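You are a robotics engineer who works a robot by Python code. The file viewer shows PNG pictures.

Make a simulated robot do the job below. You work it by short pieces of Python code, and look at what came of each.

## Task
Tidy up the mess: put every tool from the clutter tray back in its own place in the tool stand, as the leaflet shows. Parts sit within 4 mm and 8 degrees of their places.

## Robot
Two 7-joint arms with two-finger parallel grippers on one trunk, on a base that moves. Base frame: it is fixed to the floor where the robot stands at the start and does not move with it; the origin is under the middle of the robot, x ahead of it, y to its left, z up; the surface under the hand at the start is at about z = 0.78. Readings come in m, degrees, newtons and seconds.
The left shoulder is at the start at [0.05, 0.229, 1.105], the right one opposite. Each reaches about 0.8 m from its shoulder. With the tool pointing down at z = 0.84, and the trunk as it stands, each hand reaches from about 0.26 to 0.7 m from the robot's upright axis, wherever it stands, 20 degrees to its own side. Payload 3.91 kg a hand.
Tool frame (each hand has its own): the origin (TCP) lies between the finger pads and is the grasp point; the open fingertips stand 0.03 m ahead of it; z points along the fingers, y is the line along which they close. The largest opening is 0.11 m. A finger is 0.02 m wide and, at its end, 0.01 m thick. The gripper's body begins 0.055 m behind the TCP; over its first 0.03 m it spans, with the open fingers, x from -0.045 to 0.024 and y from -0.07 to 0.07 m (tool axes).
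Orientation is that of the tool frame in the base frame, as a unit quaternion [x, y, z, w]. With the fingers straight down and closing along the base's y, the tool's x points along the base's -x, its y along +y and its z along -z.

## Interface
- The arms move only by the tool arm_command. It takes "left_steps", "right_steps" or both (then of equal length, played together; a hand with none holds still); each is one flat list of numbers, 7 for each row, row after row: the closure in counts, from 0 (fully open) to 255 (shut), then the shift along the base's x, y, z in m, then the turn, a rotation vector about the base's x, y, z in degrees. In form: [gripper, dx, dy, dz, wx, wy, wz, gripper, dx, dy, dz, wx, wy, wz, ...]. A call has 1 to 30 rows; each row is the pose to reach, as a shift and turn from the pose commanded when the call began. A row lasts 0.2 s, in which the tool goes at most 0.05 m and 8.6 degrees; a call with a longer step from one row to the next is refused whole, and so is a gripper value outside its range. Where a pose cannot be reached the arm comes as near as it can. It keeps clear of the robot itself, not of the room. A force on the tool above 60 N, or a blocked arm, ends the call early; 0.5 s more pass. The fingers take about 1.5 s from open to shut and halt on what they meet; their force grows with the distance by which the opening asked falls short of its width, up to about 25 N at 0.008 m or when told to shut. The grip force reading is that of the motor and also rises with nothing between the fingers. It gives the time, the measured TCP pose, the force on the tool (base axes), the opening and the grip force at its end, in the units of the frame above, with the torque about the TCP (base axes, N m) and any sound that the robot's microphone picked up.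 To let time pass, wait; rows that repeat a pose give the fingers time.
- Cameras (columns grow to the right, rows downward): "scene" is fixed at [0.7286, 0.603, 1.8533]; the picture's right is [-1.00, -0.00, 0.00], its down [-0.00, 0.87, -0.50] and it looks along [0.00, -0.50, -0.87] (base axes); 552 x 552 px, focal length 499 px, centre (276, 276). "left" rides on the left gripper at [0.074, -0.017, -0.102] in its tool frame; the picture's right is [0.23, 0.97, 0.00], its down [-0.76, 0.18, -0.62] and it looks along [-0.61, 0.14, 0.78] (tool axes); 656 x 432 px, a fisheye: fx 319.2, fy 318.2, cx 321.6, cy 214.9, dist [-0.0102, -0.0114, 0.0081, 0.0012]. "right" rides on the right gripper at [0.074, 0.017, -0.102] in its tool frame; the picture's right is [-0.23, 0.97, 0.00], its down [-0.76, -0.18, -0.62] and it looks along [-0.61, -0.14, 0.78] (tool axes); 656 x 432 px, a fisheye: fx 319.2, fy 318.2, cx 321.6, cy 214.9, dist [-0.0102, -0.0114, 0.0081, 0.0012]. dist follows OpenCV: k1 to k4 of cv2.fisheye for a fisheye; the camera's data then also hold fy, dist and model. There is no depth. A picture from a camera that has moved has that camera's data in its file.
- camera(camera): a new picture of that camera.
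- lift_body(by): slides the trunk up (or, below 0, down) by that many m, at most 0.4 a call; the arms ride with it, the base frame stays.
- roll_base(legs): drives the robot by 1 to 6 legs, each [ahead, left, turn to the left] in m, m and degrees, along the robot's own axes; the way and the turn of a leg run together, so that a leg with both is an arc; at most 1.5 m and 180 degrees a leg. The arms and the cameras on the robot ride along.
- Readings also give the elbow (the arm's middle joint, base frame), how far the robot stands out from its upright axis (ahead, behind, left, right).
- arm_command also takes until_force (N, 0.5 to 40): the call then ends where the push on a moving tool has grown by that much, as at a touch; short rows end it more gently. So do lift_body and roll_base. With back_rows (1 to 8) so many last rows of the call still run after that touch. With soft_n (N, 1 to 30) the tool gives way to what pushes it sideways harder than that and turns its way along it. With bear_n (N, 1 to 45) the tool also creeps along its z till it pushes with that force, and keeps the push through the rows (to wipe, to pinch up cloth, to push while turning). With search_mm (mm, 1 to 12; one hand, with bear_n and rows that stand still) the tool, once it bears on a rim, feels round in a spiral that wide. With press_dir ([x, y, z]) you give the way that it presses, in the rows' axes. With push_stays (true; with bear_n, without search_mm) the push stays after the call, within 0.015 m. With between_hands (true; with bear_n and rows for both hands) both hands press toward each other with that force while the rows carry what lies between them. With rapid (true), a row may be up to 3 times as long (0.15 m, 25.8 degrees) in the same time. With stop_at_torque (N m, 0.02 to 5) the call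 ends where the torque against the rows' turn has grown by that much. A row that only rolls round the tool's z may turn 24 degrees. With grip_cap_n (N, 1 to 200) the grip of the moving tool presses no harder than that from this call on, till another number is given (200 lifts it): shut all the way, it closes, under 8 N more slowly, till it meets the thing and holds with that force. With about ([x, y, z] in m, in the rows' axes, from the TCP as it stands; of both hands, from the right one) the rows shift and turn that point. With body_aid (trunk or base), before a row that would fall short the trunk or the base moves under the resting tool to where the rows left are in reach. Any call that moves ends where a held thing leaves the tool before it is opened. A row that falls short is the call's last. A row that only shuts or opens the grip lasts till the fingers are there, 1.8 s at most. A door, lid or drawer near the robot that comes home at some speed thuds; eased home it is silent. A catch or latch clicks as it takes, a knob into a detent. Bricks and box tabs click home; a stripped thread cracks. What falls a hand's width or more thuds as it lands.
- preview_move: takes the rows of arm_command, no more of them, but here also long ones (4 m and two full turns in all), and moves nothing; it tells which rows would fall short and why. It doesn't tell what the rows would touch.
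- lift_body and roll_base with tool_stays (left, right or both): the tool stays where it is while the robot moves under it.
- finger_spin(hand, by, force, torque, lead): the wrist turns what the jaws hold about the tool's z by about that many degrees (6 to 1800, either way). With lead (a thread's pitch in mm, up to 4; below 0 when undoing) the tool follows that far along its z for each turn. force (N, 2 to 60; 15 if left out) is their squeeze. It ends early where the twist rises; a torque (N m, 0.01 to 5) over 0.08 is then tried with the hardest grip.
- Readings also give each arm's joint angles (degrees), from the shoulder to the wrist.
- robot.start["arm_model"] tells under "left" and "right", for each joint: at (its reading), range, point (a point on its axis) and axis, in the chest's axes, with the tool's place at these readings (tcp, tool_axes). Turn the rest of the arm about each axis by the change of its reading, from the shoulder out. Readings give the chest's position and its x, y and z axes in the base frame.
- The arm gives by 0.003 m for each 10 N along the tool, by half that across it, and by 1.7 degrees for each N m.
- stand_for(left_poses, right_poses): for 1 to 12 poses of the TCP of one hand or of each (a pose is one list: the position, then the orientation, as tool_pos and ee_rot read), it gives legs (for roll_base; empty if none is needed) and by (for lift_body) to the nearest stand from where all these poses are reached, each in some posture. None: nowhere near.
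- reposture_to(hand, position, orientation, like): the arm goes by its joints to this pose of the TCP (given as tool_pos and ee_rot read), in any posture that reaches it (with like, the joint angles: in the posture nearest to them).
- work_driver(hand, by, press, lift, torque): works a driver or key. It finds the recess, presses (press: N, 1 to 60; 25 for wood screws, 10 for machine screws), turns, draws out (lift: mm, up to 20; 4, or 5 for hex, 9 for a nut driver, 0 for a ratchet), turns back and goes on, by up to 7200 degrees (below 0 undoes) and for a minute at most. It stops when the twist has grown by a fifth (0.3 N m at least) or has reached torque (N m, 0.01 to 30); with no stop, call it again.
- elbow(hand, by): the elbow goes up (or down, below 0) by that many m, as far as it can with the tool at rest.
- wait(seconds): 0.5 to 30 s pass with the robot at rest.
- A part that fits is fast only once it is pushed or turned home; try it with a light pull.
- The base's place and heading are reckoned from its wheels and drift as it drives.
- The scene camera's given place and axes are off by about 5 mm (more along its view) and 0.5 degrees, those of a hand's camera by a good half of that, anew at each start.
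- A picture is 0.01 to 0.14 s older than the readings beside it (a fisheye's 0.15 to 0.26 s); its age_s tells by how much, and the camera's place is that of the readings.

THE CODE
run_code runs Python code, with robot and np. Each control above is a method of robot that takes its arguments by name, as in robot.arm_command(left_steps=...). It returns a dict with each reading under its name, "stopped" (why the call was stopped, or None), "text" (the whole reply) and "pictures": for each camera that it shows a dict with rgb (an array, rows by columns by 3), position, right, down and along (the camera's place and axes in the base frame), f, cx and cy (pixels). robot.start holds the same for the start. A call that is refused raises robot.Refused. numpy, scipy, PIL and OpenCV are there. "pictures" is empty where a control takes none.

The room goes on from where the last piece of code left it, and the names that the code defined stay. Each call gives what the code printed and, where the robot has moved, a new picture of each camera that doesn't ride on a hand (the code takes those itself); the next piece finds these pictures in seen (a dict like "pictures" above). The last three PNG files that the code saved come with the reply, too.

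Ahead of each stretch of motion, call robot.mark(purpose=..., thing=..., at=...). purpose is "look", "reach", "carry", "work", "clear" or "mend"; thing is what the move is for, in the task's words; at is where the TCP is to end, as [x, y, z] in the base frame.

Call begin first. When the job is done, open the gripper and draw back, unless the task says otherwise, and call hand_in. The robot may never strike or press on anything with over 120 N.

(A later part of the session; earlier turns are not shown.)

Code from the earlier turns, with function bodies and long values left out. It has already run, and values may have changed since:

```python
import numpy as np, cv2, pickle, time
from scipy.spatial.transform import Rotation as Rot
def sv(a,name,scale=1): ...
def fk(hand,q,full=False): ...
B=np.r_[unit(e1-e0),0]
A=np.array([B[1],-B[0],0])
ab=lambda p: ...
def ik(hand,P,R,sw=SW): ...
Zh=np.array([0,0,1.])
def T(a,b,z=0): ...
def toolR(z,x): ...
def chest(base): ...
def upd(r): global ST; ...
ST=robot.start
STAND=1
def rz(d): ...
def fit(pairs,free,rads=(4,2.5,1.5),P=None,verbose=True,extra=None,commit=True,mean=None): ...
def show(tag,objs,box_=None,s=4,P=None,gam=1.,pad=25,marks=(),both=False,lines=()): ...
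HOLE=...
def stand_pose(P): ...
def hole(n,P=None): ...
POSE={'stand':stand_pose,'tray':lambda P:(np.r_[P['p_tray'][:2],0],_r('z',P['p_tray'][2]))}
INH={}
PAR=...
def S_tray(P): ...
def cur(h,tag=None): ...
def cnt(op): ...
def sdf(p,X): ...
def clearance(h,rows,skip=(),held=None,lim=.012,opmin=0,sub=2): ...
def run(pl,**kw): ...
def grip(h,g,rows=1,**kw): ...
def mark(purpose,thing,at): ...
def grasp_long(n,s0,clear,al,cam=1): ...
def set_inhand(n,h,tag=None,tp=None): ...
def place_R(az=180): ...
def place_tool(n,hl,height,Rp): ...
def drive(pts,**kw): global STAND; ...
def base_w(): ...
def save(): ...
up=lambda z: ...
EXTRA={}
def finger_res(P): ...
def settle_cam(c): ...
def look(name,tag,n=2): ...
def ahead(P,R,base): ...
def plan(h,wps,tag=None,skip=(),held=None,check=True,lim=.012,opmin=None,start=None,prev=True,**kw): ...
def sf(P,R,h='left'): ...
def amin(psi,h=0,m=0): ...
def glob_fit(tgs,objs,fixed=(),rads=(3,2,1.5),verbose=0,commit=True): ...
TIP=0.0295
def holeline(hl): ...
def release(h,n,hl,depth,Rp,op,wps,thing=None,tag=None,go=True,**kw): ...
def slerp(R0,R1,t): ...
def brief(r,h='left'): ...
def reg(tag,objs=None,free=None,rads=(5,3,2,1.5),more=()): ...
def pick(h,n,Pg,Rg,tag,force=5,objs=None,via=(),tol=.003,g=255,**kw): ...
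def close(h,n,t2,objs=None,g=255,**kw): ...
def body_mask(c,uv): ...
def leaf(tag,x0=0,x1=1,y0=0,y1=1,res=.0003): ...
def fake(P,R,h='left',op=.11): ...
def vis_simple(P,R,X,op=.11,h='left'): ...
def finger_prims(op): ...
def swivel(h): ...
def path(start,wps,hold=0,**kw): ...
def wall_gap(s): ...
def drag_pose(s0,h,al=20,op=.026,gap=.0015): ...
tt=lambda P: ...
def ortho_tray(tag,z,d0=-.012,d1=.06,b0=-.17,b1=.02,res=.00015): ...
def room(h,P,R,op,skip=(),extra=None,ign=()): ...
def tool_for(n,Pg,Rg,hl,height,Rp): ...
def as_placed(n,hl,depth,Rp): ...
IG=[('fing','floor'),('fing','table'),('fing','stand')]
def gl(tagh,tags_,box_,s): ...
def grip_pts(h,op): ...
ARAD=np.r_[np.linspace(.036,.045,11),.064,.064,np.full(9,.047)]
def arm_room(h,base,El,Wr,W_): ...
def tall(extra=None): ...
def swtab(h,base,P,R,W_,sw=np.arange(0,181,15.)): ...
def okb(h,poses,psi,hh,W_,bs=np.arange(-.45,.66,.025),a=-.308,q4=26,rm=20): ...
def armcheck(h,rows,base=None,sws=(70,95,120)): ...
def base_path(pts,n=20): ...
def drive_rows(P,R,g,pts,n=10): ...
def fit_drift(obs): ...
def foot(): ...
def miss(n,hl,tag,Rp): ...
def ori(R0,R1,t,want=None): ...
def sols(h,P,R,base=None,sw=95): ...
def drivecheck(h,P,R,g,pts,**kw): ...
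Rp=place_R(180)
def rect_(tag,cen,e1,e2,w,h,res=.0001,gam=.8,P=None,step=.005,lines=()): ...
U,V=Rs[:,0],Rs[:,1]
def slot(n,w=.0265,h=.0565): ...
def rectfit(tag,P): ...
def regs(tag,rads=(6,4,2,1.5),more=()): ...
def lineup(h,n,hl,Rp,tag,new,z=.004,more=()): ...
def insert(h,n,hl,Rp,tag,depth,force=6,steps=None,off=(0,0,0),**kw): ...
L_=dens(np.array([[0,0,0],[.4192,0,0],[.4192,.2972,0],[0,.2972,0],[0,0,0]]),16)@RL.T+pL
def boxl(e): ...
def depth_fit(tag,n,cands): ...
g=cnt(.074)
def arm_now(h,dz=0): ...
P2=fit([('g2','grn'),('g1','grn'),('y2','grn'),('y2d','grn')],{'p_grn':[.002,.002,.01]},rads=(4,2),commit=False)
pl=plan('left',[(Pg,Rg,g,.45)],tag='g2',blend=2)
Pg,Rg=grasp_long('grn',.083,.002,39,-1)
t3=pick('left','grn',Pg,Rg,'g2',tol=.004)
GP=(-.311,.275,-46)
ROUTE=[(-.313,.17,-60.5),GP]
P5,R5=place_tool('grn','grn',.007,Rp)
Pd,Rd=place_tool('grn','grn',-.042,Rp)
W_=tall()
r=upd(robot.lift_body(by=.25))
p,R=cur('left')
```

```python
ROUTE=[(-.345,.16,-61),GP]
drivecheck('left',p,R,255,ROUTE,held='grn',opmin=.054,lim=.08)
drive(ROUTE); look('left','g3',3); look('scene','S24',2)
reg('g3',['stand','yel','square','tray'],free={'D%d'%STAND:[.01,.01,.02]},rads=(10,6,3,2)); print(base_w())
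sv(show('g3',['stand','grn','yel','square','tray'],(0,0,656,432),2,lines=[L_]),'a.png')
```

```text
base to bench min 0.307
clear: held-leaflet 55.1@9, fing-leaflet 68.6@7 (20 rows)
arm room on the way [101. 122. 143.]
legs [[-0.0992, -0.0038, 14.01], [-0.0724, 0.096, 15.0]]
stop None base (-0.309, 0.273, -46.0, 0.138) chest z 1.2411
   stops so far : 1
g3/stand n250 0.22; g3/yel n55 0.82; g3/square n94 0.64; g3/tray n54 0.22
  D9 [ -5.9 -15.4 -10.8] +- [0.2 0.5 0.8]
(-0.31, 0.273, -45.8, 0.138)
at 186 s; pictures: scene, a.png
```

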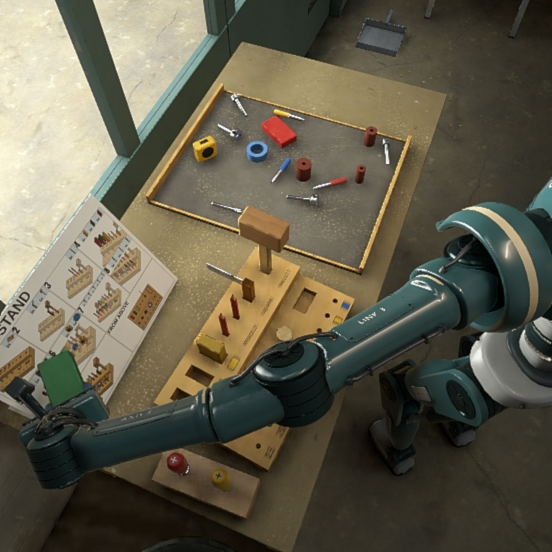

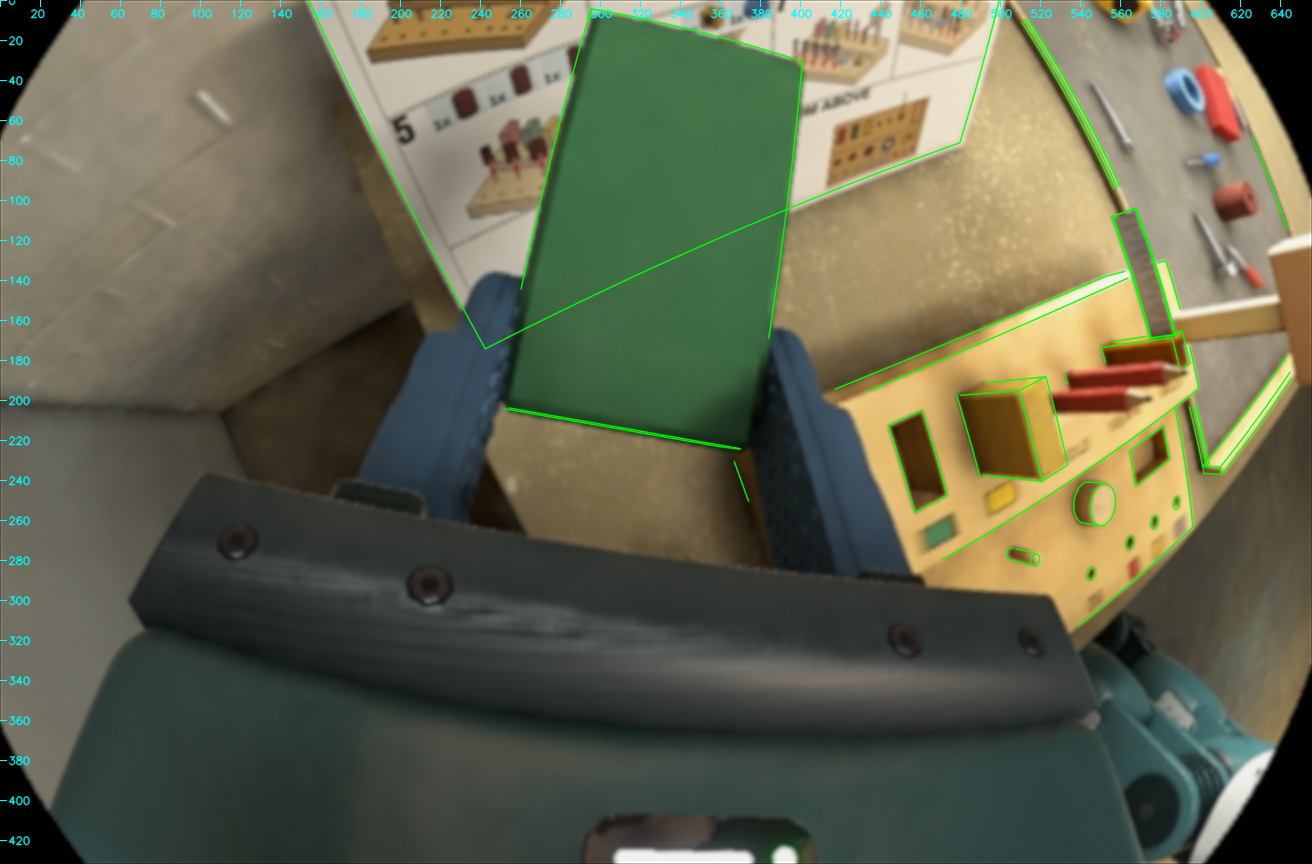

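```python
p,R=cur('left'); P1,R1=place_tool('grn','grn',.009,Rp); d=(P1-p)*[1,1,0]; print(ori(R,R1,None),p[2],P1[2])
wps=[(p+.35*d+up(.01),ori(R,R1,.35),255),(p+.75*d-up(.005),ori(R,R1,.75),255),(P1+up(.055),R1,255),(P1,R1,255,.45)]
pl=plan('left',wps,held='grn',lim=.05,hold=1); armcheck('left',pl['rows'],sws=(110,130,150))
```

```text
(np.float64(-136.1585508542435), np.float64(42.32340750747745)) 1.069 0.964458274684365
clear: held-stand 9.0@26, cam-sdR 22.6@24, held-yel 31.0@26, fing-yel 47.4@26, body-sdR 47.6@26 (27 rows)
every row is in reach
arm room by swivel (110, 130, 150) [79. 80. 80.] rows [26 26 26] swivel now 128
at 186 s; pictures: scene
```

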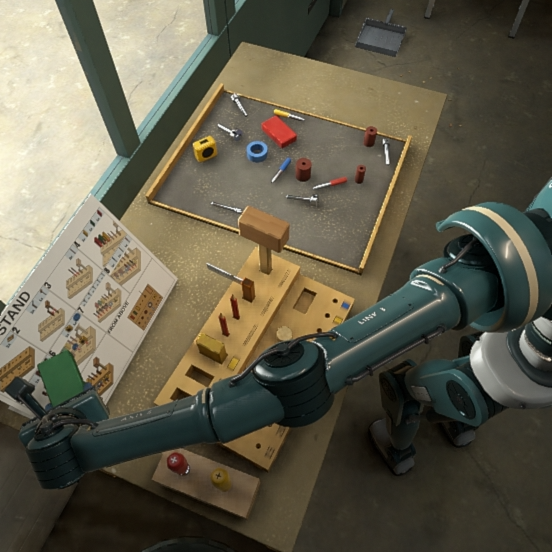

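```python
r=run(pl); upd(robot.wait(seconds=.5)); look('left','g4',4); regs('g4',rads=(8,5,3,2,1.5)); dd=miss('grn','grn','g4',Rp)
sv(show('g4',['stand','grn','yel'],(0,0,656,300),2,lines=boxl(EXTRA['sdR'])),'a.png')
```

```text
stop: None | t 192.6 pos [0.9096, 0.321, 0.9647] F [-0.2, 0.0, -0.1] T [-0.02, 0.0, 0.01] open 0.0542 grip 25.0 q [32.8, 97.8, -102.8, 49.0, 13.1, 87.3, 39.6] chest z 1.2411
  off target mm [-1.1 -2.1  0.2] deg [ 0.2  -0.02  0.06]
g4/stand n190 0.22
  e_g4 [-0.3  2.9 -0.3 -1.6 -2.9 -2.1] +- [0.4 0.5 0.4 1.7 1.7 1.4]
foot - hole (u,v,z) mm [-0.35 -1.53  8.74] turn deg [ 0.13  0.12 -0.06]
at 193 s; pictures: scene, a.png
```

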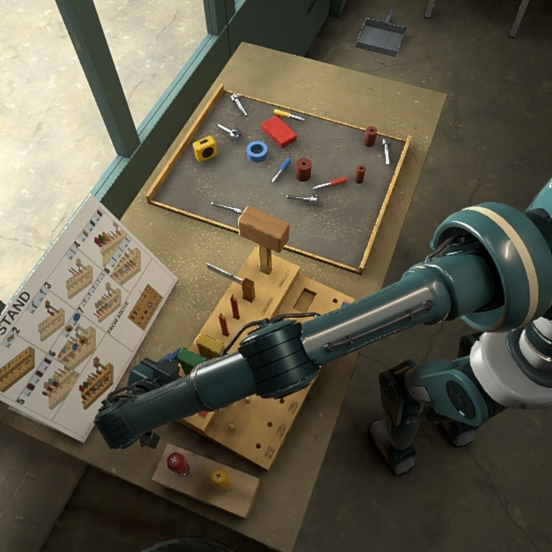

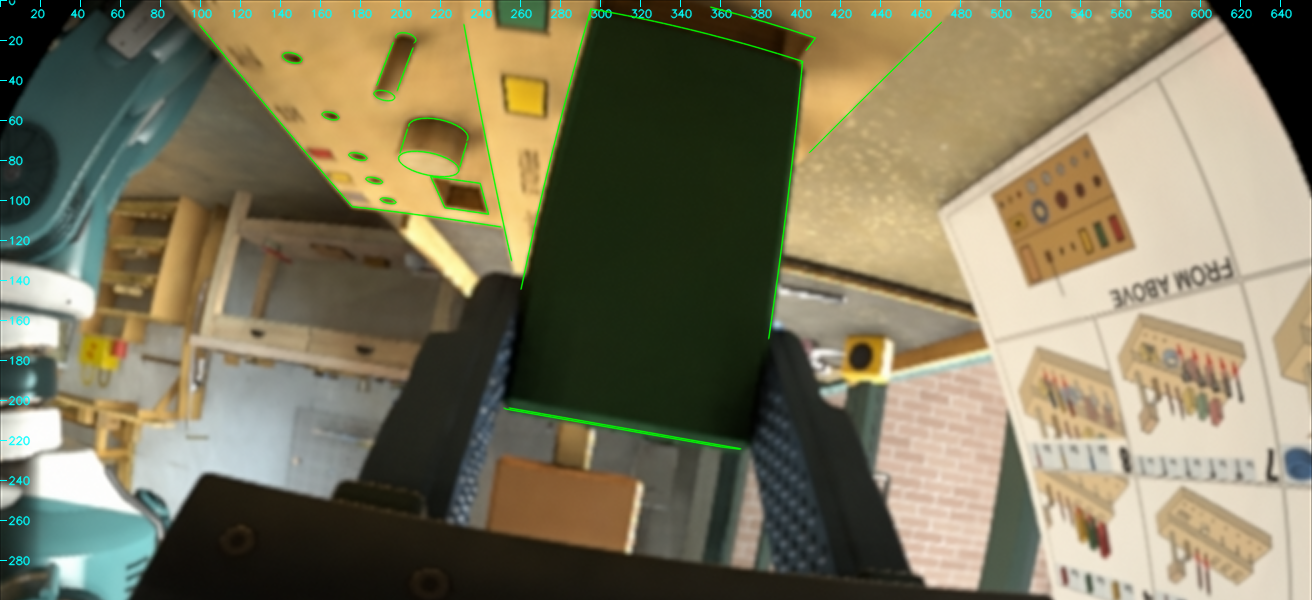

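```python
r=insert('left','grn','grn',Rp,'g4',.04,force=8,off=U*.0004-V*.0005)
look('left','g5',3); PAR['e_g5']=PAR['e_g4'].copy(); regs('g5'); miss('grn','grn','g5',Rp); sv(show('g5',['stand','grn'],(0,0,656,300),2),'a.png')
```

```text
clear: all over 8 mm (7 rows)
stop: None | t 196.6 pos [0.9108, 0.3179, 0.9154] F [-3.2, -0.2, 5.4] T [0.01, 0.23, 0.01] open 0.0542 grip 24.6 q [28.2, 87.9, -108.4, 38.7, 22.6, 89.9, 35.3] chest z 1.2411
  off target mm [ 0.7 -5.   2.9] deg [ 0.13  0.3  -0.06]
foot height mm -40.0
g5/stand n243 0.32
  e_g5 [-0.1  3.9  0.2 -0.2 -1.2 -2.8] +- [0.1 0.2 0.1 1.1 0.8 0.8]
foot - hole (u,v,z) mm [  0.76  -0.04 -39.71] turn deg [-0.23 -0.09 -0.15]
at 197 s; pictures: scene, a.png
```

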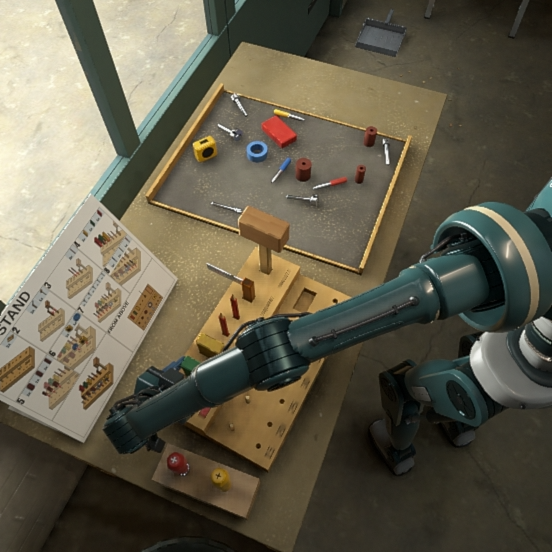

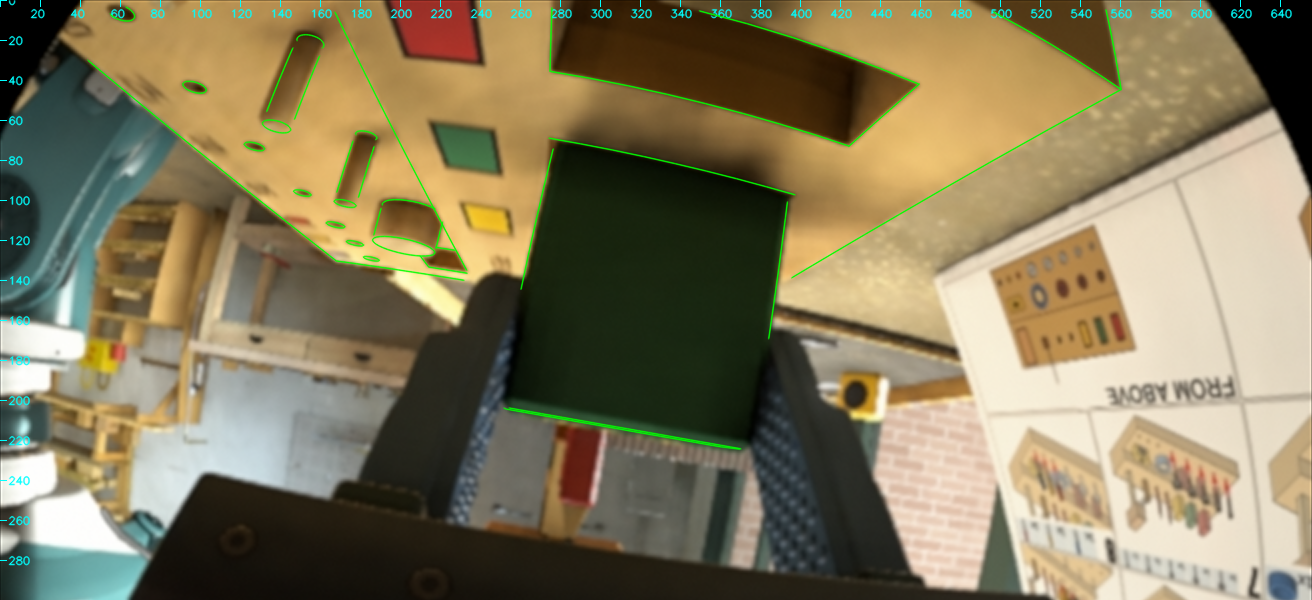

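```python
r=release('left','grn','grn',.04,Rp,.068,[up(.045)-U*.005],'green sanding block'); save()
look('left','g6',3); PAR['e_g6']=PAR['e_g4'].copy(); regs('g6'); sv(show('g6',['grn','stand'],(100,0,560,260),2),'a.png')
W_=tall()
for al in (40,45,50,55):
  for cam_ in (1,-1):
    Pg,Rg=grasp_long('red',.078,.002,al,cam_)
    for az in (0,180):
        Pd,Rd=tool_for('red',Pg,Rg,'red',-.042,place_R(az)); P5,R5=tool_for('red',Pg,Rg,'red',.06,place_R(az))
        rm=room('left',Pd,Rd,.066,skip=('red',))
        print(al,cam_,az,rm,room('left',Pg,Rg,.072,skip=('red',),ign=IG),[okb('left',[(Pg,Rg),(Pd,Rd),(P5,R5)],psi,.12,W_,bs=np.arange(-.1,.4,.025)) for psi in (-30,-45)] if rm[0]>10 else '')
```

```text
clear: fing-grn 4.5@1 (5 rows)
stop: None | t 199.3 pos [0.9135, 0.3234, 0.9578] F [1.1, 0.2, 0.5] T [0.0, -0.05, -0.02] open 0.068 grip 0.0 q [31.3, 95.6, -103.4, 45.3, 15.1, 89.3, 39.1] chest z 1.2411
  off target mm [ 0.5  1.  -2.6] deg [-0.08  0.13  0.03]
g6/stand n204 0.23
  e_g6 [-0.7  2.5  0.7 -0.9 -5.  -0.4] +- [0.4 0.5 0.4 1.6 1.5 1.3]
40 1 0 (-2.4, 'body', 'yel') (17.5, 'fing', 'roll') 
40 1 180 (1.3, 'body', 'sdR') (17.5, 'fing', 'roll') 
40 -1 0 (-2.3, 'cam', 'penF') (17.5, 'fing', 'roll') 
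40 -1 180 (1.3, 'body', 'sdR') (17.5, 'fing', 'roll') 
45 1 0 (3.9, 'body', 'yel') (17.8, 'fing', 'roll') 
45 1 180 (1.6, 'body', 'sdR') (17.8, 'fing', 'roll') 
45 -1 0 (-3.0, 'cam', 'penF') (16.8, 'body', 'dL') 
45 -1 180 (1.6, 'body', 'sdR') (16.8, 'body', 'dL') 
50 1 0 (7.5, 'fing', 'grn') (18.3, 'fing', 'roll') 
50 1 180 (3.8, 'body', 'sdR') (18.3, 'fing', 'roll') 
50 -1 0 (-1.4, 'cam', 'penF') (7.8, 'body', 'dL') 
50 -1 180 (3.8, 'body', 'sdR') (7.8, 'body', 'dL') 
55 1 0 (10.9, 'fing', 'grn') (9.5, 'cam', 'floor') ['-0.03.. 0.10 ', '-0.03.. 0.17 ']
55 1 180 (8.7, 'body', 'sdR') (9.5, 'cam', 'floor') 
55 -1 0 (1.2, 'cam', 'penF') (0.8, 'body', 'dL') 
55 -1 180 (8.7, 'body', 'sdR') (0.8, 'body', 'dL')
at 199 s; pictures: scene, a.png
```

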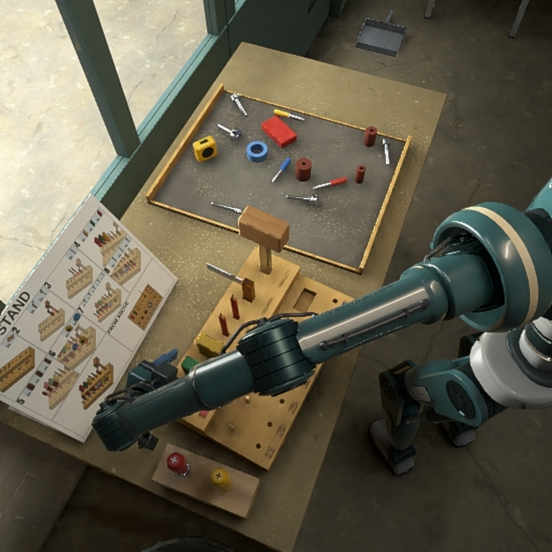

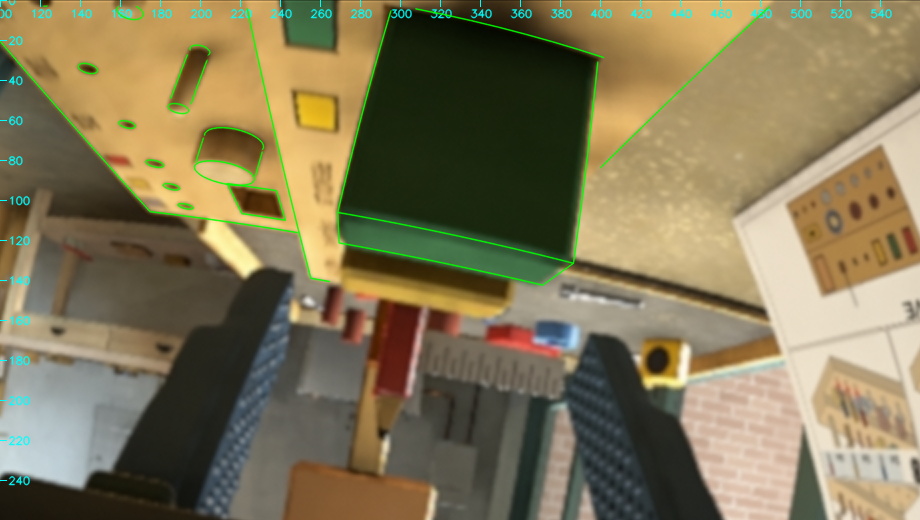

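```python
def dirv(az): return A*np.cos(np.radians(az))+B*np.sin(np.radians(az))
def grasp_up(n,zg,lean,az,cam=1,back=.012):
    """fingers lean by `lean`, pointing toward azimuth az (table frame); the pad's point `back` from the tip is on the part's axis, zg above its foot. cam=1: camera on the under side"""
    p,R=POSE[n](PAR); l=np.radians(lean); z=dirv(az)*np.sin(l)-Zh*np.cos(l); Rt=toolR(z,-cam*dirv(az)); return p+up(zg)-z*(TIP-back),Rt
def yaw_for(n,az_pick,az_place):
    """placed rotation (stand frame) that turns the hand's azimuth from az_pick to az_place"""
    return stand_pose(PAR)[1].T@rz(az_place-az_pick)@POSE[n](PAR)[1]
print('V az',np.degrees(np.arctan2(V@B,V@A)),{n:ab(hole(n)).tolist() for n in HOLE})
Pg,Rg=grasp_long('red',.084,.002,51,1); Rp0=place_R(0)
PS={'red':[(Pg,Rg),tool_for('red',Pg,Rg,'red',-.042,Rp0),tool_for('red',Pg,Rg,'red',.08,Rp0)]}
print(room('left',*PS['red'][1],.066,skip=('red',)),room('left',Pg,Rg,.072,skip=('red',),ign=IG))
for n,az in (('dL',-30),('dM',-55),('dS',-45),('roll',-25)):
    rr=PAR['f_'+n][0]; P_,R_=grasp_up(n,.034 if n!='roll' else .018,25,az,1); Ry=yaw_for(n,az,0)
    PS[n]=[(P_,R_),tool_for(n,P_,R_,n,0,Ry),tool_for(n,P_,R_,n,.08,Ry)]
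    print(n,room('left',P_,R_,2*rr+.02,skip=(n,'red'),ign=IG),room('left',*PS[n][1],2*rr+.01,skip=(n,)))
for hh in (.06,.138):
  for psi in (-25,-35,-45,-55):
    print(hh,psi,{n:okb('left',PS[n],psi,hh,W_,bs=np.arange(-.15,.3,.025),q4=28) for n in PS})
```

```text
V az -6.199686787564519 {'b1': [0.131, 0.666], 'b2': [0.126, 0.618], 'b3': [0.12, 0.565], 'b4': [0.114, 0.507], 'b5': [0.107, 0.445], 'nR': [0.101, 0.387], 'nY': [0.096, 0.345], 'nB': [0.092, 0.304], 'red': [0.299, 0.642], 'grn': [0.293, 0.588], 'yel': [0.287, 0.533], 'pen1': [0.282, 0.483], 'pen2': [0.277, 0.438], 'square': [0.271, 0.384], 'mallet': [0.263, 0.304], 'dS': [0.192, 0.655], 'dM': [0.185, 0.589], 'dL': [0.178, 0.521], 'roll': [0.168, 0.429], 'tape': [0.157, 0.329]}
(11.1, 'fing', 'grn') (17.9, 'body', 'dL')
dL (36.6, 'fing', 'nB') (18.9, 'fing', 'stand')
dM (6.9, 'fing', 'bitD') (16.5, 'fing', 'stand')
dS (13.0, 'fing', 'nR') (12.6, 'fing', 'stand')
roll (35.5, 'cam', 'dL') (2.9, 'fing', 'stand')
0.06 -25 {'red': '-0.05.. 0.10 ', 'dL': '-0.15.. 0.22 ', 'dM': '-0.12.. 0.15 ', 'dS': '-0.05.. 0.27 ', 'roll': '-0.15..-0.03 '}
0.06 -35 {'red': '-0.05.. 0.17 ', 'dL': '-0.15..-0.00 ', 'dM': '-0.10.. 0.20 ', 'dS': '-0.03.. 0.27*', 'roll': '-0.15.. 0.07 '}
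0.06 -45 {'red': '-0.05.. 0.22 ', 'dL': '-0.15..-0.12 ', 'dM': '-0.08..-0.05 ', 'dS': '      -      ', 'roll': '      -      '}
0.06 -55 {'red': '-0.03.. 0.27*', 'dL': '      -      ', 'dM': '      -      ', 'dS': '      -      ', 'roll': '      -      '}
0.138 -25 {'red': '-0.03.. 0.05 ', 'dL': '-0.15.. 0.20 ', 'dM': '-0.10.. 0.12 ', 'dS': '-0.03.. 0.25 ', 'roll': '-0.15..-0.10 '}
0.138 -35 {'red': '-0.03.. 0.12 ', 'dL': '-0.15.. 0.25 ', 'dM': '-0.08.. 0.17 ', 'dS': '-0.00.. 0.27 ', 'roll': '-0.15..-0.00 '}
0.138 -45 {'red': '-0.03.. 0.17 ', 'dL': '-0.12.. 0.27*', 'dM': '-0.05.. 0.02*', 'dS': ' 0.02.. 0.02 ', 'roll': ' 0.10.. 0.10 '}
0.138 -55 {'red': '-0.00.. 0.22 ', 'dL': '      -      ', 'dM': '      -      ', 'dS': '      -      ', 'roll': '      -      '}
at 199 s; pictures: none, as the robot has not moved
```

```python
RQ=(-.311,.01,-34); hh=base_w()[3]
for n in PS:
    print(n); 
    for P,R in PS[n][:2]: sols('left',P,R,RQ+(hh,),105)
p,R=cur('left'); g=cnt(.072)
Pb,Rb=ahead(Pg+up(.2),Rg,RQ); print(ab(Pb),Pb[2],ori(R,Rb,None),ST['left_joint angles']); sols('left',Pb,Rb,sw=110)
drivecheck('left',Pb,Rb,g,[RQ],lim=.05)
```

```text
red
[[64, 31, -106, 60, 10, -29, 95], [64, 31, -106, 60, -170, 29, -85]]
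[[-32, 78, 11, 50, 53, -62, -88], [-32, 78, 11, 50, -127, 62, 92]]
dL
[[72, 49, -107, 88, 51, -45, 65], [72, 49, -107, 88, -129, 45, -115]]
[[102, 134, -126, 89, 85, -38, -8], [102, 134, -126, 89, -95, 38, 172]]
dM
[[77, 22, -115, 84, 53, -45, 63], [77, 22, -115, 84, -127, 45, -117]]
[[105, 130, -126, 72, 101, -41, -29], [105, 130, -126, 72, -79, 41, 151]]
dS
[[75, 45, -117, 110, 35, -52, 81], [75, 45, -117, 110, -145, 52, -99]]
[[-66, 58, 48, 47, 116, -48, -49], [-66, 58, 48, 47, -64, 48, 131], [114, 122, -132, 47, 116, -48, -49], [114, 122, -132, 47, -64, 48, 131]]
roll
[[68, 24, -101, 27, 91, -39, 17], [68, 24, -101, 27, -89, 39, -163]]
[[102, 134, -133, 106, 60, -37, 21], [102, 134, -133, 106, -120, 37, -159]]
[ 0.332 -0.015] 1.0179074655243945 (np.float64(-34.10416524616602), np.float64(40.52874757538311)) [31.3, 95.6, -103.4, 45.3, 15.1, 89.3, 39.1]
[[95, 43, -117, 88, 39, -41, 81], [95, 43, -117, 88, -141, 41, -99]]
base to bench min 0.311
clear: all over 50 mm (10 rows)
arm room on the way [ 27.  91. 139.]
at 199 s; pictures: none, as the robot has not moved
```

```python
wps=[(T(.285,.60,1.04),ori(R,Rb,.08),g),(T(.27,.44,1.13),ori(R,Rb,.4),g),(T(.28,.22,1.13),ori(R,Rb,.8),g),(Pb+up(.02),Rb,g)]
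pl=plan('left',wps,lim=.06); armcheck('left',pl['rows'],sws=(90,110,130))
for i in range(0,len(pl['rows']),3): sols('left',*pl['rows'][i][:2],sw=115)
```

```text
clear: fing-grn 17.9@1, cam-sdR 18.2@2, body-sdR 46.1@1, fing-yel 47.2@1, fing-mallet 54.1@11, wrist-sdR 57.5@1 (21 rows)
every row is in reach
arm room by swivel (90, 110, 130) [74. 77. 79.] rows [1 1 1] swivel now 161
[[-70, 73, 42, 46, 153, -91, -123], [-70, 73, 42, 46, -27, 91, 57], [110, 107, -138, 46, 153, -91, -123], [110, 107, -138, 46, -27, 91, 57]]
[[75, 118, -102, 71, 157, -81, -109], [75, 118, -102, 71, -23, 81, 71]]
[[59, 128, -83, 101, 158, -56, -87], [59, 128, -83, 101, -22, 56, 93]]
[[48, 125, -65, 120, 144, -29, -52], [48, 125, -65, 120, -36, 29, 128]]
[[16, 114, -28, 126, 74, -23, 37], [16, 114, -28, 126, -106, 23, -143]]
[[133, 63, -148, 115, 46, -35, 73], [133, 63, -148, 115, -134, 35, -107], [-47, 117, 32, 115, 46, -35, 73], [-47, 117, 32, 115, -134, 35, -107]]
[[105, 46, -126, 94, 42, -39, 82], [105, 46, -126, 94, -138, 39, -98]]
at 199 s; pictures: scene
```

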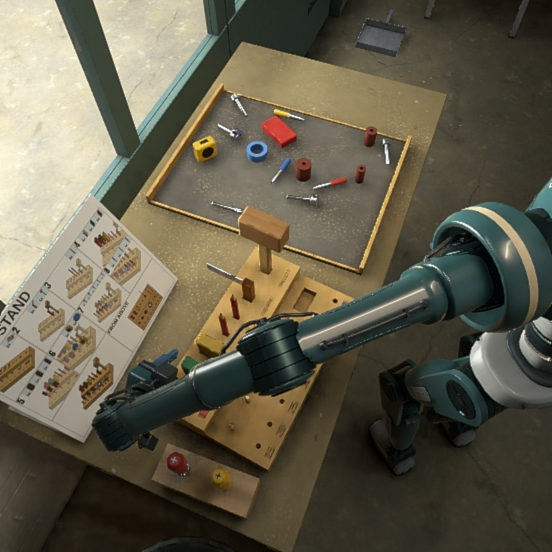

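```python
def fkw(h,q,base=None):
    c,Rc=chest(base or base_w()); P,R=fk(h,q); return c+Rc@P,Rc@R
def iks(h,P,R,like,base=None,sws=np.arange(60,171,5.)):
    c,Rc=chest(base or base_w()); r=ik(h,Rc.T@(P-c),Rc.T@R,np.radians(sws)); Q,mg=r[0],r[4]; d=np.abs(Q-like).sum(1)+1e3*(mg<4); return Q[d.argmin()]
def jpath(h,qs,g,n=8,base=None):
    """waypoints along a straight run of the joints through qs"""
    out=[]
    for a,b in zip(qs[:-1],qs[1:]):
        for t in (np.arange(n)+1)/n: out.append(fkw(h,np.array(a)+t*(np.array(b)-a),base)+(g,))
    return out
q0=np.array(ST['left_joint angles']); print(np.round((fkw('left',q0)[0]-p)*1e3,1))
P1=T(.285,.60,1.06); q1=iks('left',P1,ori(R,Rb,.08),q0); q2=iks('left',Pb+up(.06),Rb,[85,45,-110,88,35,-41,81]); print(np.round(q1),np.round(q2))
wj=jpath('left',[q1,q2],g,10)
for P,R_,_ in wj: print(ab(P),round(P[2],3),np.round(R_[:,2]@np.c_[A,B,Zh],2))
pl=plan('left',[(P1,ori(R,Rb,.08),g)]+wj[:-1]+[(Pb+up(.06),Rb,g)],lim=.06); armcheck('left',pl['rows'],sws=(90,110,130))
print(robot.preview_move(left_steps=pl['steps']).keys())
```

```text
[-0.9 -0.5  1.2]
[ 31. 115. -91.  65.   8.  84.  50.] [  99.   45. -111.   90.   47.  -46.   71.]
[0.324 0.547] 1.011 [ 0.09 -0.81 -0.58]
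[0.36  0.483] 0.976 [ 0.21 -0.83 -0.52]
[0.39  0.412] 0.954 [ 0.3  -0.83 -0.48]
[0.412 0.337] 0.945 [ 0.37 -0.81 -0.45]
[0.424 0.261] 0.947 [ 0.42 -0.79 -0.45]
[0.424 0.188] 0.96 [ 0.45 -0.76 -0.47]
[0.414 0.12 ] 0.981 [ 0.47 -0.72 -0.5 ]
[0.393 0.062] 1.009 [ 0.49 -0.68 -0.55]
[0.365 0.017] 1.042 [ 0.52 -0.62 -0.59]
[ 0.332 -0.015] 1.078 [ 0.56 -0.54 -0.63]
clear: wrist-mallet -19.5@17, cam-square -0.7@14, cam-yel 2.8@11, fing-square 4.3@11, cam-grn 12.6@10, fing-penF 14.5@7, body-mallet 14.9@15, fing-grn 17.3@1, body-penF 18.2@10, cam-sdR 19.9@3, body-square 22.4@13, cam-penF 23.4@12, cam-mallet 27.8@17, body-penN 30.0@12, cam-penN 30.8@13, wrist-penF 33.6@13, wrist-square 34.7@14, fing-penN 35.1@8, wrist-penN 37.3@14, fing-mallet 38.4@13, body-sdR 45.7@1, fing-yel 47.0@1, cam-stand 47.9@13, body-yel 56.3@9, wrist-sdR 57.3@1 (24 rows)
every row is in reach
arm room by swivel (90, 110, 130) [-13. -10. -10.] rows [17 17 17] swivel now 161
dict_keys(['stopped', 'text', 'every row is in reach', 'pictures'])
at 199 s; pictures: scene
```

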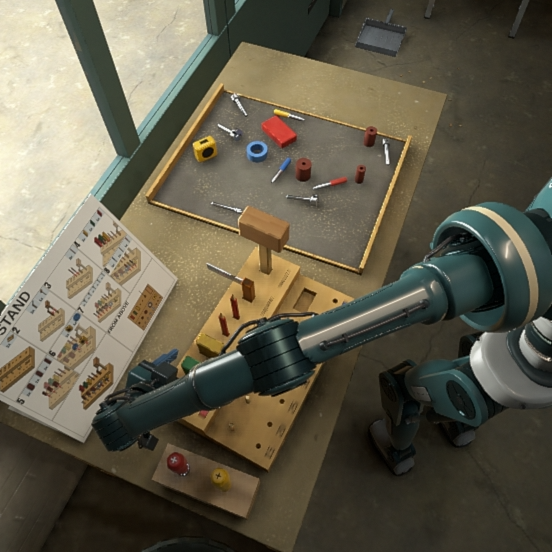

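```python
def armq(h,Wr,sw,like,base=None):
    c,Rc=chest(base or base_w()); Rt=np.diag([-1.,1,-1]); r=ik(h,Rc.T@(Wr-c)+Rt[:,2]*.19,Rt,np.radians([sw])); Q=r[0][:,:4]; return Q[np.abs(Q-like[:4]).sum(1).argmin()]
def wpath(h,Ws,sws,qa,qb,g,n=3,ts=None,base=None):
    """wrist through Ws with swivels sws; wrist joints blended from qa to qb"""
    out=[]; q=np.array(qa,float); Ws=np.array(Ws); m=len(Ws)-1; ts=np.linspace(0,1,m+1) if ts is None else ts
    for s in (np.arange(n*m)+1)/n:
        Wr=np.array([np.interp(s,range(m+1),Ws[:,k]) for k in range(3)]); t=np.interp(s,range(m+1),ts)
        q=np.r_[armq(h,Wr,np.interp(s,range(m+1),sws),q,base),np.array(qa[4:])+t*(np.array(qb[4:])-qa[4:])]; out.append(fkw(h,q,base)+(g,))
    return out
R1_=ori(R,Rb,.05); P1=T(.29,.61,1.05); q1=iks('left',P1,R1_,q0,sws=np.array([140.])); Pe=Pb+up(.03); q2=iks('left',Pe,Rb,[85,45,-110,88,35,-41,81],sws=np.array([110.])); print(np.round(q1),np.round(q2))
Ws=[P1-R1_[:,2]*.19,T(.26,.62,1.25),T(.22,.44,1.27),T(.21,.26,1.25),Pe-Rb[:,2]*.19]
wj=wpath('left',Ws,[140,128,120,115,110],q1,q2,g,ts=[0,.3,.6,.85,1])
for P,R_,_ in wj: print(ab(P),round(P[2],3),np.round(R_[:,2]@np.c_[A,B,Zh],2))
pl=plan('left',[(P1,R1_,g)]+wj[:-1]+[(Pe,Rb,g)],lim=.06); armcheck('left',pl['rows'],sws=(90,110,130))
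```

```text
[ 46. 112. -97.  59.  -2.  88.  54.] [  99.   44. -117.   89.   43.  -42.   78.]
[0.301 0.559] 1.084 [ 0.07 -0.8  -0.6 ]
[0.313 0.512] 1.119 [ 0.21 -0.81 -0.55]
[0.325 0.467] 1.158 [ 0.34 -0.8  -0.49]
[0.322 0.407] 1.173 [ 0.4  -0.81 -0.44]
[0.317 0.348] 1.187 [ 0.44 -0.8  -0.4 ]
[0.309 0.289] 1.198 [ 0.47 -0.8  -0.38]
[0.304 0.229] 1.188 [ 0.46 -0.8  -0.39]
[0.301 0.172] 1.176 [ 0.46 -0.78 -0.42]
[0.302 0.12 ] 1.161 [ 0.49 -0.74 -0.47]
[0.307 0.069] 1.122 [ 0.48 -0.7  -0.53]
[0.317 0.024] 1.084 [ 0.51 -0.63 -0.58]
[ 0.332 -0.015] 1.048 [ 0.56 -0.54 -0.63]
clear: fing-grn 17.8@1, cam-sdR 21.5@2, body-sdR 45.7@1, fing-yel 47.6@1, wrist-sdR 57.5@1 (23 rows)
every row is in reach
arm room by swivel (90, 110, 130) [74. 78. 79.] rows [1 1 1] swivel now 161
at 199 s; pictures: scene
```

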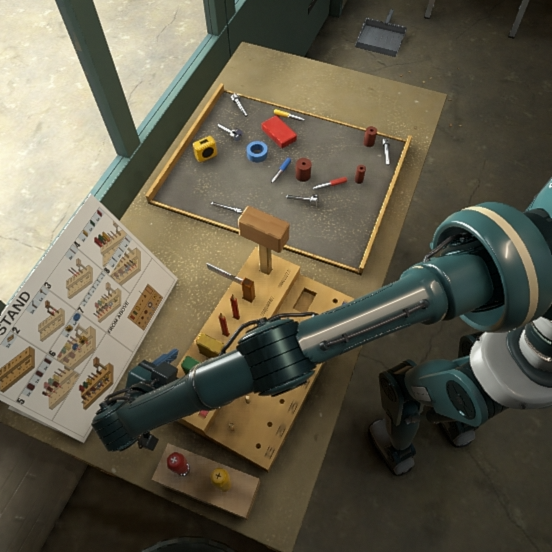

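```python
Ws=[P1-R1_[:,2]*.19,T(.26,.62,1.22),T(.22,.44,1.23),T(.21,.26,1.22),Pe-Rb[:,2]*.19]
wj=wpath('left',Ws,[140,128,120,115,110],q1,q2,g,ts=[0,.3,.6,.85,1])
pl=plan('left',[(P1,R1_,g)]+wj[:-1]+[(Pe,Rb,g)],lim=.06); armcheck('left',pl['rows'],sws=(90,110,130))
mark('reach','red sanding block',Pg)
r=run(pl); print('swivel',swivel('left'),base_w())
if not r['stopped']:
    p,R=cur('left'); drivecheck('left',p,R,g,[RQ],lim=.05)
    drive([RQ]); look('left','r1',3); reg('r1',free={'D%d'%STAND:[.01,.01,.02]},rads=(10,6,3,2)); print(base_w(),swivel('left'),ST['left_joint angles'])
    sv(show('r1',['red','tray','roll','tape','dL','dM','dS'],(0,0,656,432),2),'a.png')
    p,R=cur('left','r1'); print(np.round((p-Pg)*1e3,1),ab(p),ab(Pg))
```

```text
clear: fing-grn 17.8@1, cam-sdR 21.5@2, body-sdR 45.7@1, cam-mallet 46.7@16, fing-yel 47.6@1, wrist-sdR 57.5@1 (22 rows)
every row is in reach
arm room by swivel (90, 110, 130) [74. 78. 79.] rows [1 1 1] swivel now 161
stop: None | t 204.3 pos [0.7263, -0.2725, 1.0481] F [-0.4, 0.4, -0.1] T [-0.03, 0.02, 0.01] open 0.0711 grip 0.1 q [-65.7, 146.8, 37.3, 89.3, 44.0, -31.9, 96.6] chest z 1.2411
  off target mm [-0.2 -0.2  0.2] deg [ 0.12 -0.09  0.22]
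swivel 132.20501337701282 (-0.309, 0.273, -45.8, 0.138)
base to bench min 0.311
clear: all over 50 mm (10 rows)
arm room on the way [ 36. 111. 161.]
legs [[0.168, -0.2034, 11.77]]
stop None base (-0.308, 0.011, -34.1, 0.139) chest z 1.2419
   stops so far : 1
r1/tray n45 0.37; r1/tape n61 0.78
  D10 [-11.8 -12.  -12.8] +- [1.1 2.3 2.6]
(-0.312, 0.012, -34.2, 0.139) 132.1517994737884 [-65.7, 146.7, 37.3, 89.5, 43.8, -31.9, 96.7]
[ -2.    0.2 230.5] [ 0.373 -0.142] [ 0.375 -0.141]
at 207 s; pictures: scene, a.png
```

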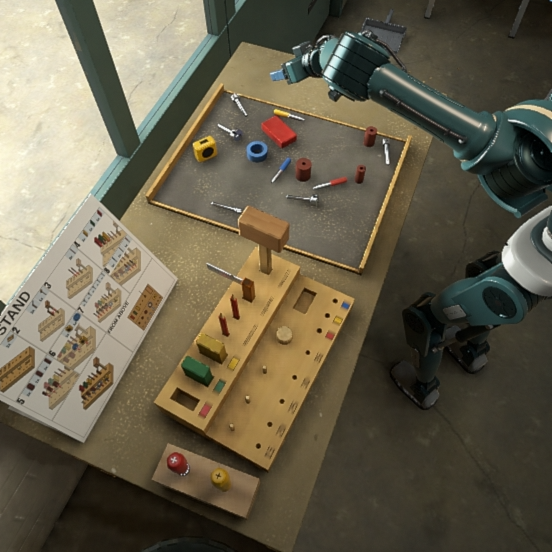

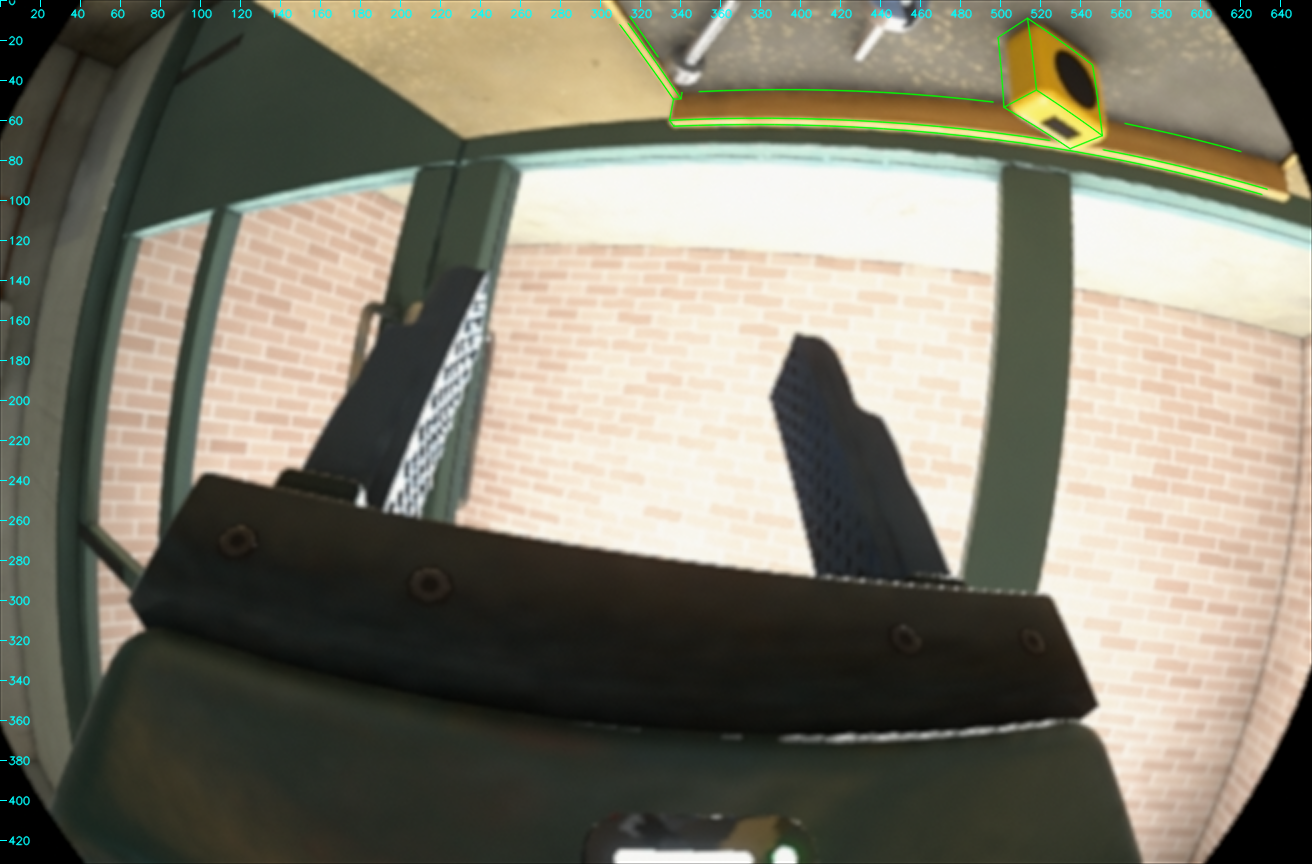

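```python
pl=plan('left',[(Pg+up(.035),Rg,g),(Pg,Rg,g)],lim=.02)
print(ST['trunk travel left (down, up)'])
b0=base_w()
for hh in (.139,0,-.1,-.2,-.25):
    c,Rc=chest(b0[:3]+(hh,)); r_=ik('left',Rc.T@(Pg-c),Rc.T@Rg,np.radians(np.arange(60,200,10.)))
    print(hh,[(int(s_),np.round(q).astype(int).tolist()) for q,s_,m in zip(r_[0],r_[3],r_[4]) if m>0 and q[1]>90 and q[5]<0])
c,Rc=chest(b0); Es=c+Rc@[.05,.229+.31,0]; print('apex elbow',ab(Es),Es[2],'wrist now',ab(p-R[:,2]*.19),(p-R[:,2]*.19)[2],'shoulder',ab(c+Rc@[.05,.229,0]))
```

```text
clear: fing-floor 2.0@9, fing-red 8.9@8, fing-table 10.1@9, body-dL 17.9@9, fing-roll 19.3@9, wrist-dL 19.4@9 (9 rows)
left hand would fall short: row 2, 3, 4, 5, 6, 7, 8, 9 (row 2: joint 1, 2 at its end (1 is at the shoulder); short by 0.015 m and 0.0 degrees; another posture of the arm reaches the last pose; with body_aid the robot looks for a place from which the rows are in reach)
[-0.461, 0.042]
0.139 []
0 []
-0.1 [(130, [-66, 145, 39, 89, 46, -33, 93])]
-0.2 [(119, [-59, 140, 49, 90, 65, -41, 70]), (130, [-52, 145, 38, 90, 68, -34, 75])]
-0.25 [(110, [-60, 137, 61, 88, 69, -49, 60]), (119, [-53, 141, 49, 88, 74, -43, 63]), (130, [-47, 146, 38, 88, 79, -36, 65])]
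apex elbow [0.032 0.43 ] 1.2424 wrist now [ 0.248 -0.064] 1.1679714456626613 shoulder [-0.142  0.173]
at 207 s; pictures: scene
```

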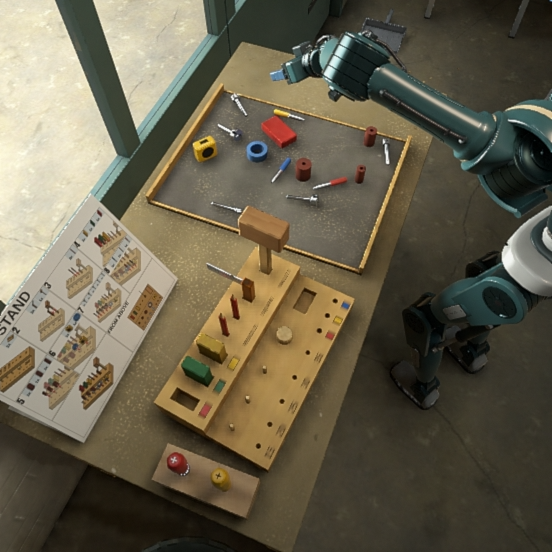

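```python
clearance('left',[(p+up(z),R,g) for z in np.arange(0,-.191,-.019)],lim=.05); W_=tall()
X=arm_now('left',-.235); print({n:round(min((sdf(q,(X-p_)@Rn)-ARAD).min() for q in pr)*1e3) for n,(p_,Rn,pr) in W_.items()})
r=upd(robot.lift_body(by=-.19)); brief(r); print(base_w(),r['stands out'])
look('left','r2',3); reg('r2',free={'e_r2':[.003,.003,.002,.002,.002,.003]},rads=(8,5,3,2)); p,R=cur('left','r2'); print(np.round((p-Pg)*1e3,1),np.round(np.degrees(Rot.from_matrix(R@Rg.T).as_rotvec()),2))
sv(show('r2',['red','tray','roll','tape'],(0,0,656,300),2),'a.png')
```

```text
clear: fing-red 21.3@11, fing-roll 29.0@11, cam-dL 29.5@11, fing-floor 42.4@11, body-dL 48.5@11 (11 rows)
{'stand': 201, 'square': 227, 'mallet': 82, 'penN': 259, 'penF': 298, 'yel': 350, 'grn': 400, 'table': 116, 'leaflet': 418, 'sdR': 533, 'sdY': 523}
stop: None | t 209.8 pos [0.7247, -0.4079, 0.8595] F [0.0, 0.6, 0.6] T [0.03, 0.01, 0.0] open 0.0711 grip 0.1 q [-66.0, 146.7, 37.4, 89.3, 43.5, -31.9, 96.8] chest z 1.0532
(-0.312, 0.011, -34.2, -0.05) [0.684, 0.295, 0.463, 0.578]
r2/tray n51 0.46; r2/red n51 0.74; r2/dL n8 0.27; r2/roll n59 0.39; r2/tape n60 1.08
  e_r2 [ 2.3  0.2 -0.4 -0.3 -4.4 -2.3] +- [0.1 0.1 0.1 1.  0.7 0.8]
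[-0.1 -1.2 41.4] [ 0.11 -0.41 -0.17]
at 210 s; pictures: scene, a.png
```

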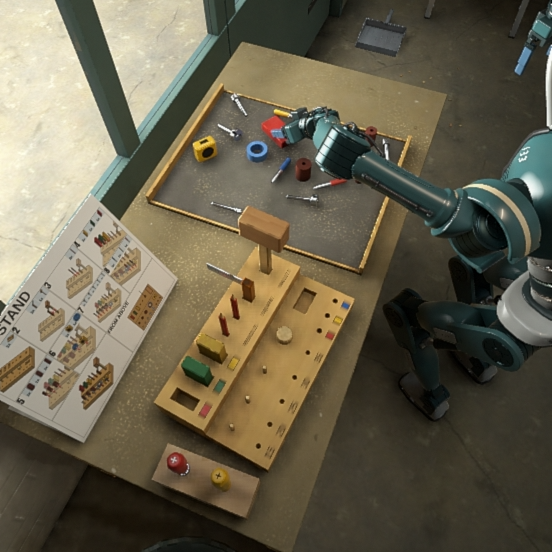

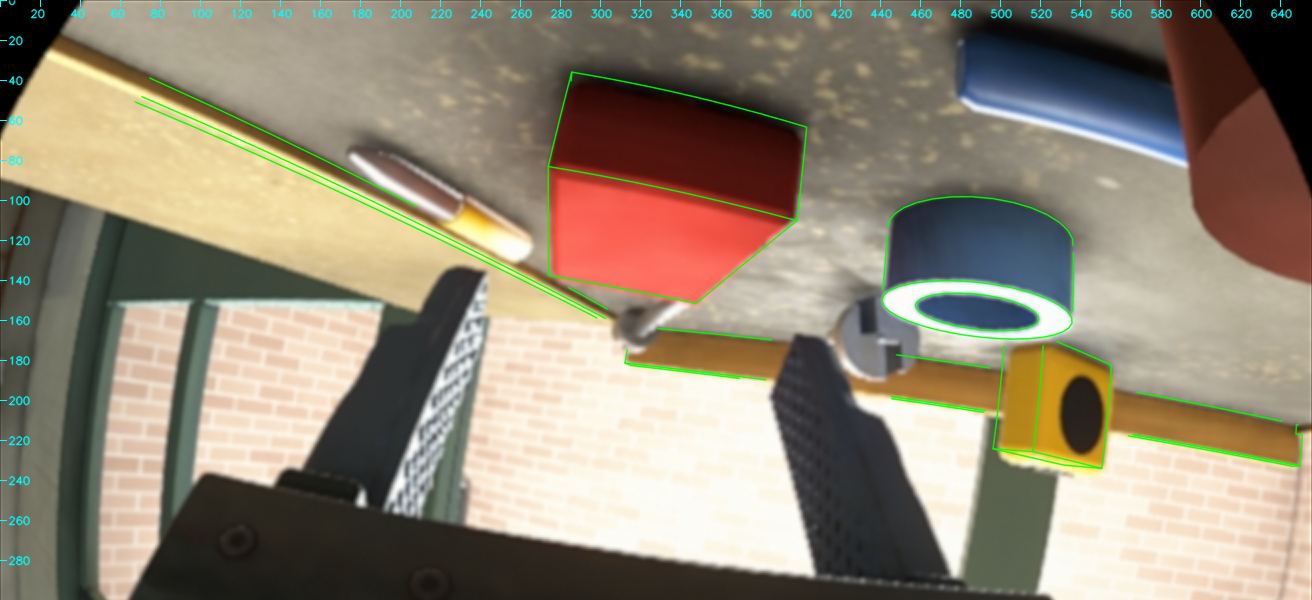

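```python
r=upd(robot.lift_body(by=-.0405,until_force=5)); brief(r)
look('left','r3',3); PAR['e_r3']=PAR['e_r2'].copy(); reg('r3',free={'e_r3':[.003,.003,.002,.002,.003,.003]},rads=(6,4,2)); p,R=cur('left','r3'); print(np.round((p-Pg)*1e3,1))
P2=fit([('r3','red'),('r2','red')],{'p_red':[.002,.002,.01]},rads=(4,2),commit=False); print((P2['p_red']-PAR['p_red'])*1e3)
if not r['stopped'] and np.linalg.norm(p-Pg)<.004:
    grip('left',255); c=look('left','r4',4); PAR['e_r4']=PAR['e_r3'].copy(); c['where'].pop('red'); reg('r4',free={'e_r4':[.003,.003,.002,.002,.003,.003]},rads=(3,2,1.5)); set_inhand('red','left','r4'); c['where']['red']='left'; print(INH['red'][0])
    sv(show('r4',['red','tray','roll','tape'],(130,20,560,280),3,both=False),'a.png')
```

```text
stop: None | t 212.9 pos [0.7244, -0.408, 0.8182] F [-0.2, -0.2, -0.3] T [-0.01, 0.0, -0.01] open 0.0711 grip 0.1 q [-65.8, 146.7, 37.4, 89.4, 43.7, -31.9, 96.7] chest z 1.011
r3/tray n20 0.45; r3/red n48 0.26; r3/dL n11 0.14; r3/roll n45 0.82; r3/tape n45 0.64
  e_r3 [ 3.1  0.1  0.2  0.8  1.5 -4.6] +- [0.1 0.1 0.1 1.  0.8 1.2]
[ 0.2 -1.5  0.6]
r3/red n46 0.18; r2/red n50 0.37
  p_red [ 771.8 -506.9 2223.5] +- [0.3 0.3 3. ]
[ 1.1015 -0.36    8.3668]
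stop: None | t 214.3 pos [0.7246, -0.408, 0.8181] F [-0.3, -0.5, 0.5] T [-0.01, 0.02, 0.02] open 0.0535 grip 25.3 q [-65.8, 146.7, 37.4, 89.4, 43.7, -31.9, 96.7] chest z 1.011
r4/tray n19 0.28; r4/dL n12 0.11; r4/roll n53 0.65; r4/tape n39 0.69
  e_r4 [ 1.8  0.2 -0.3  0.6 -1.7 -3.3] +- [0.3 0.1 0.1 1.2 1.  1.2]
[-0.0491  0.      0.0889]
at 214 s; pictures: scene, a.png
```

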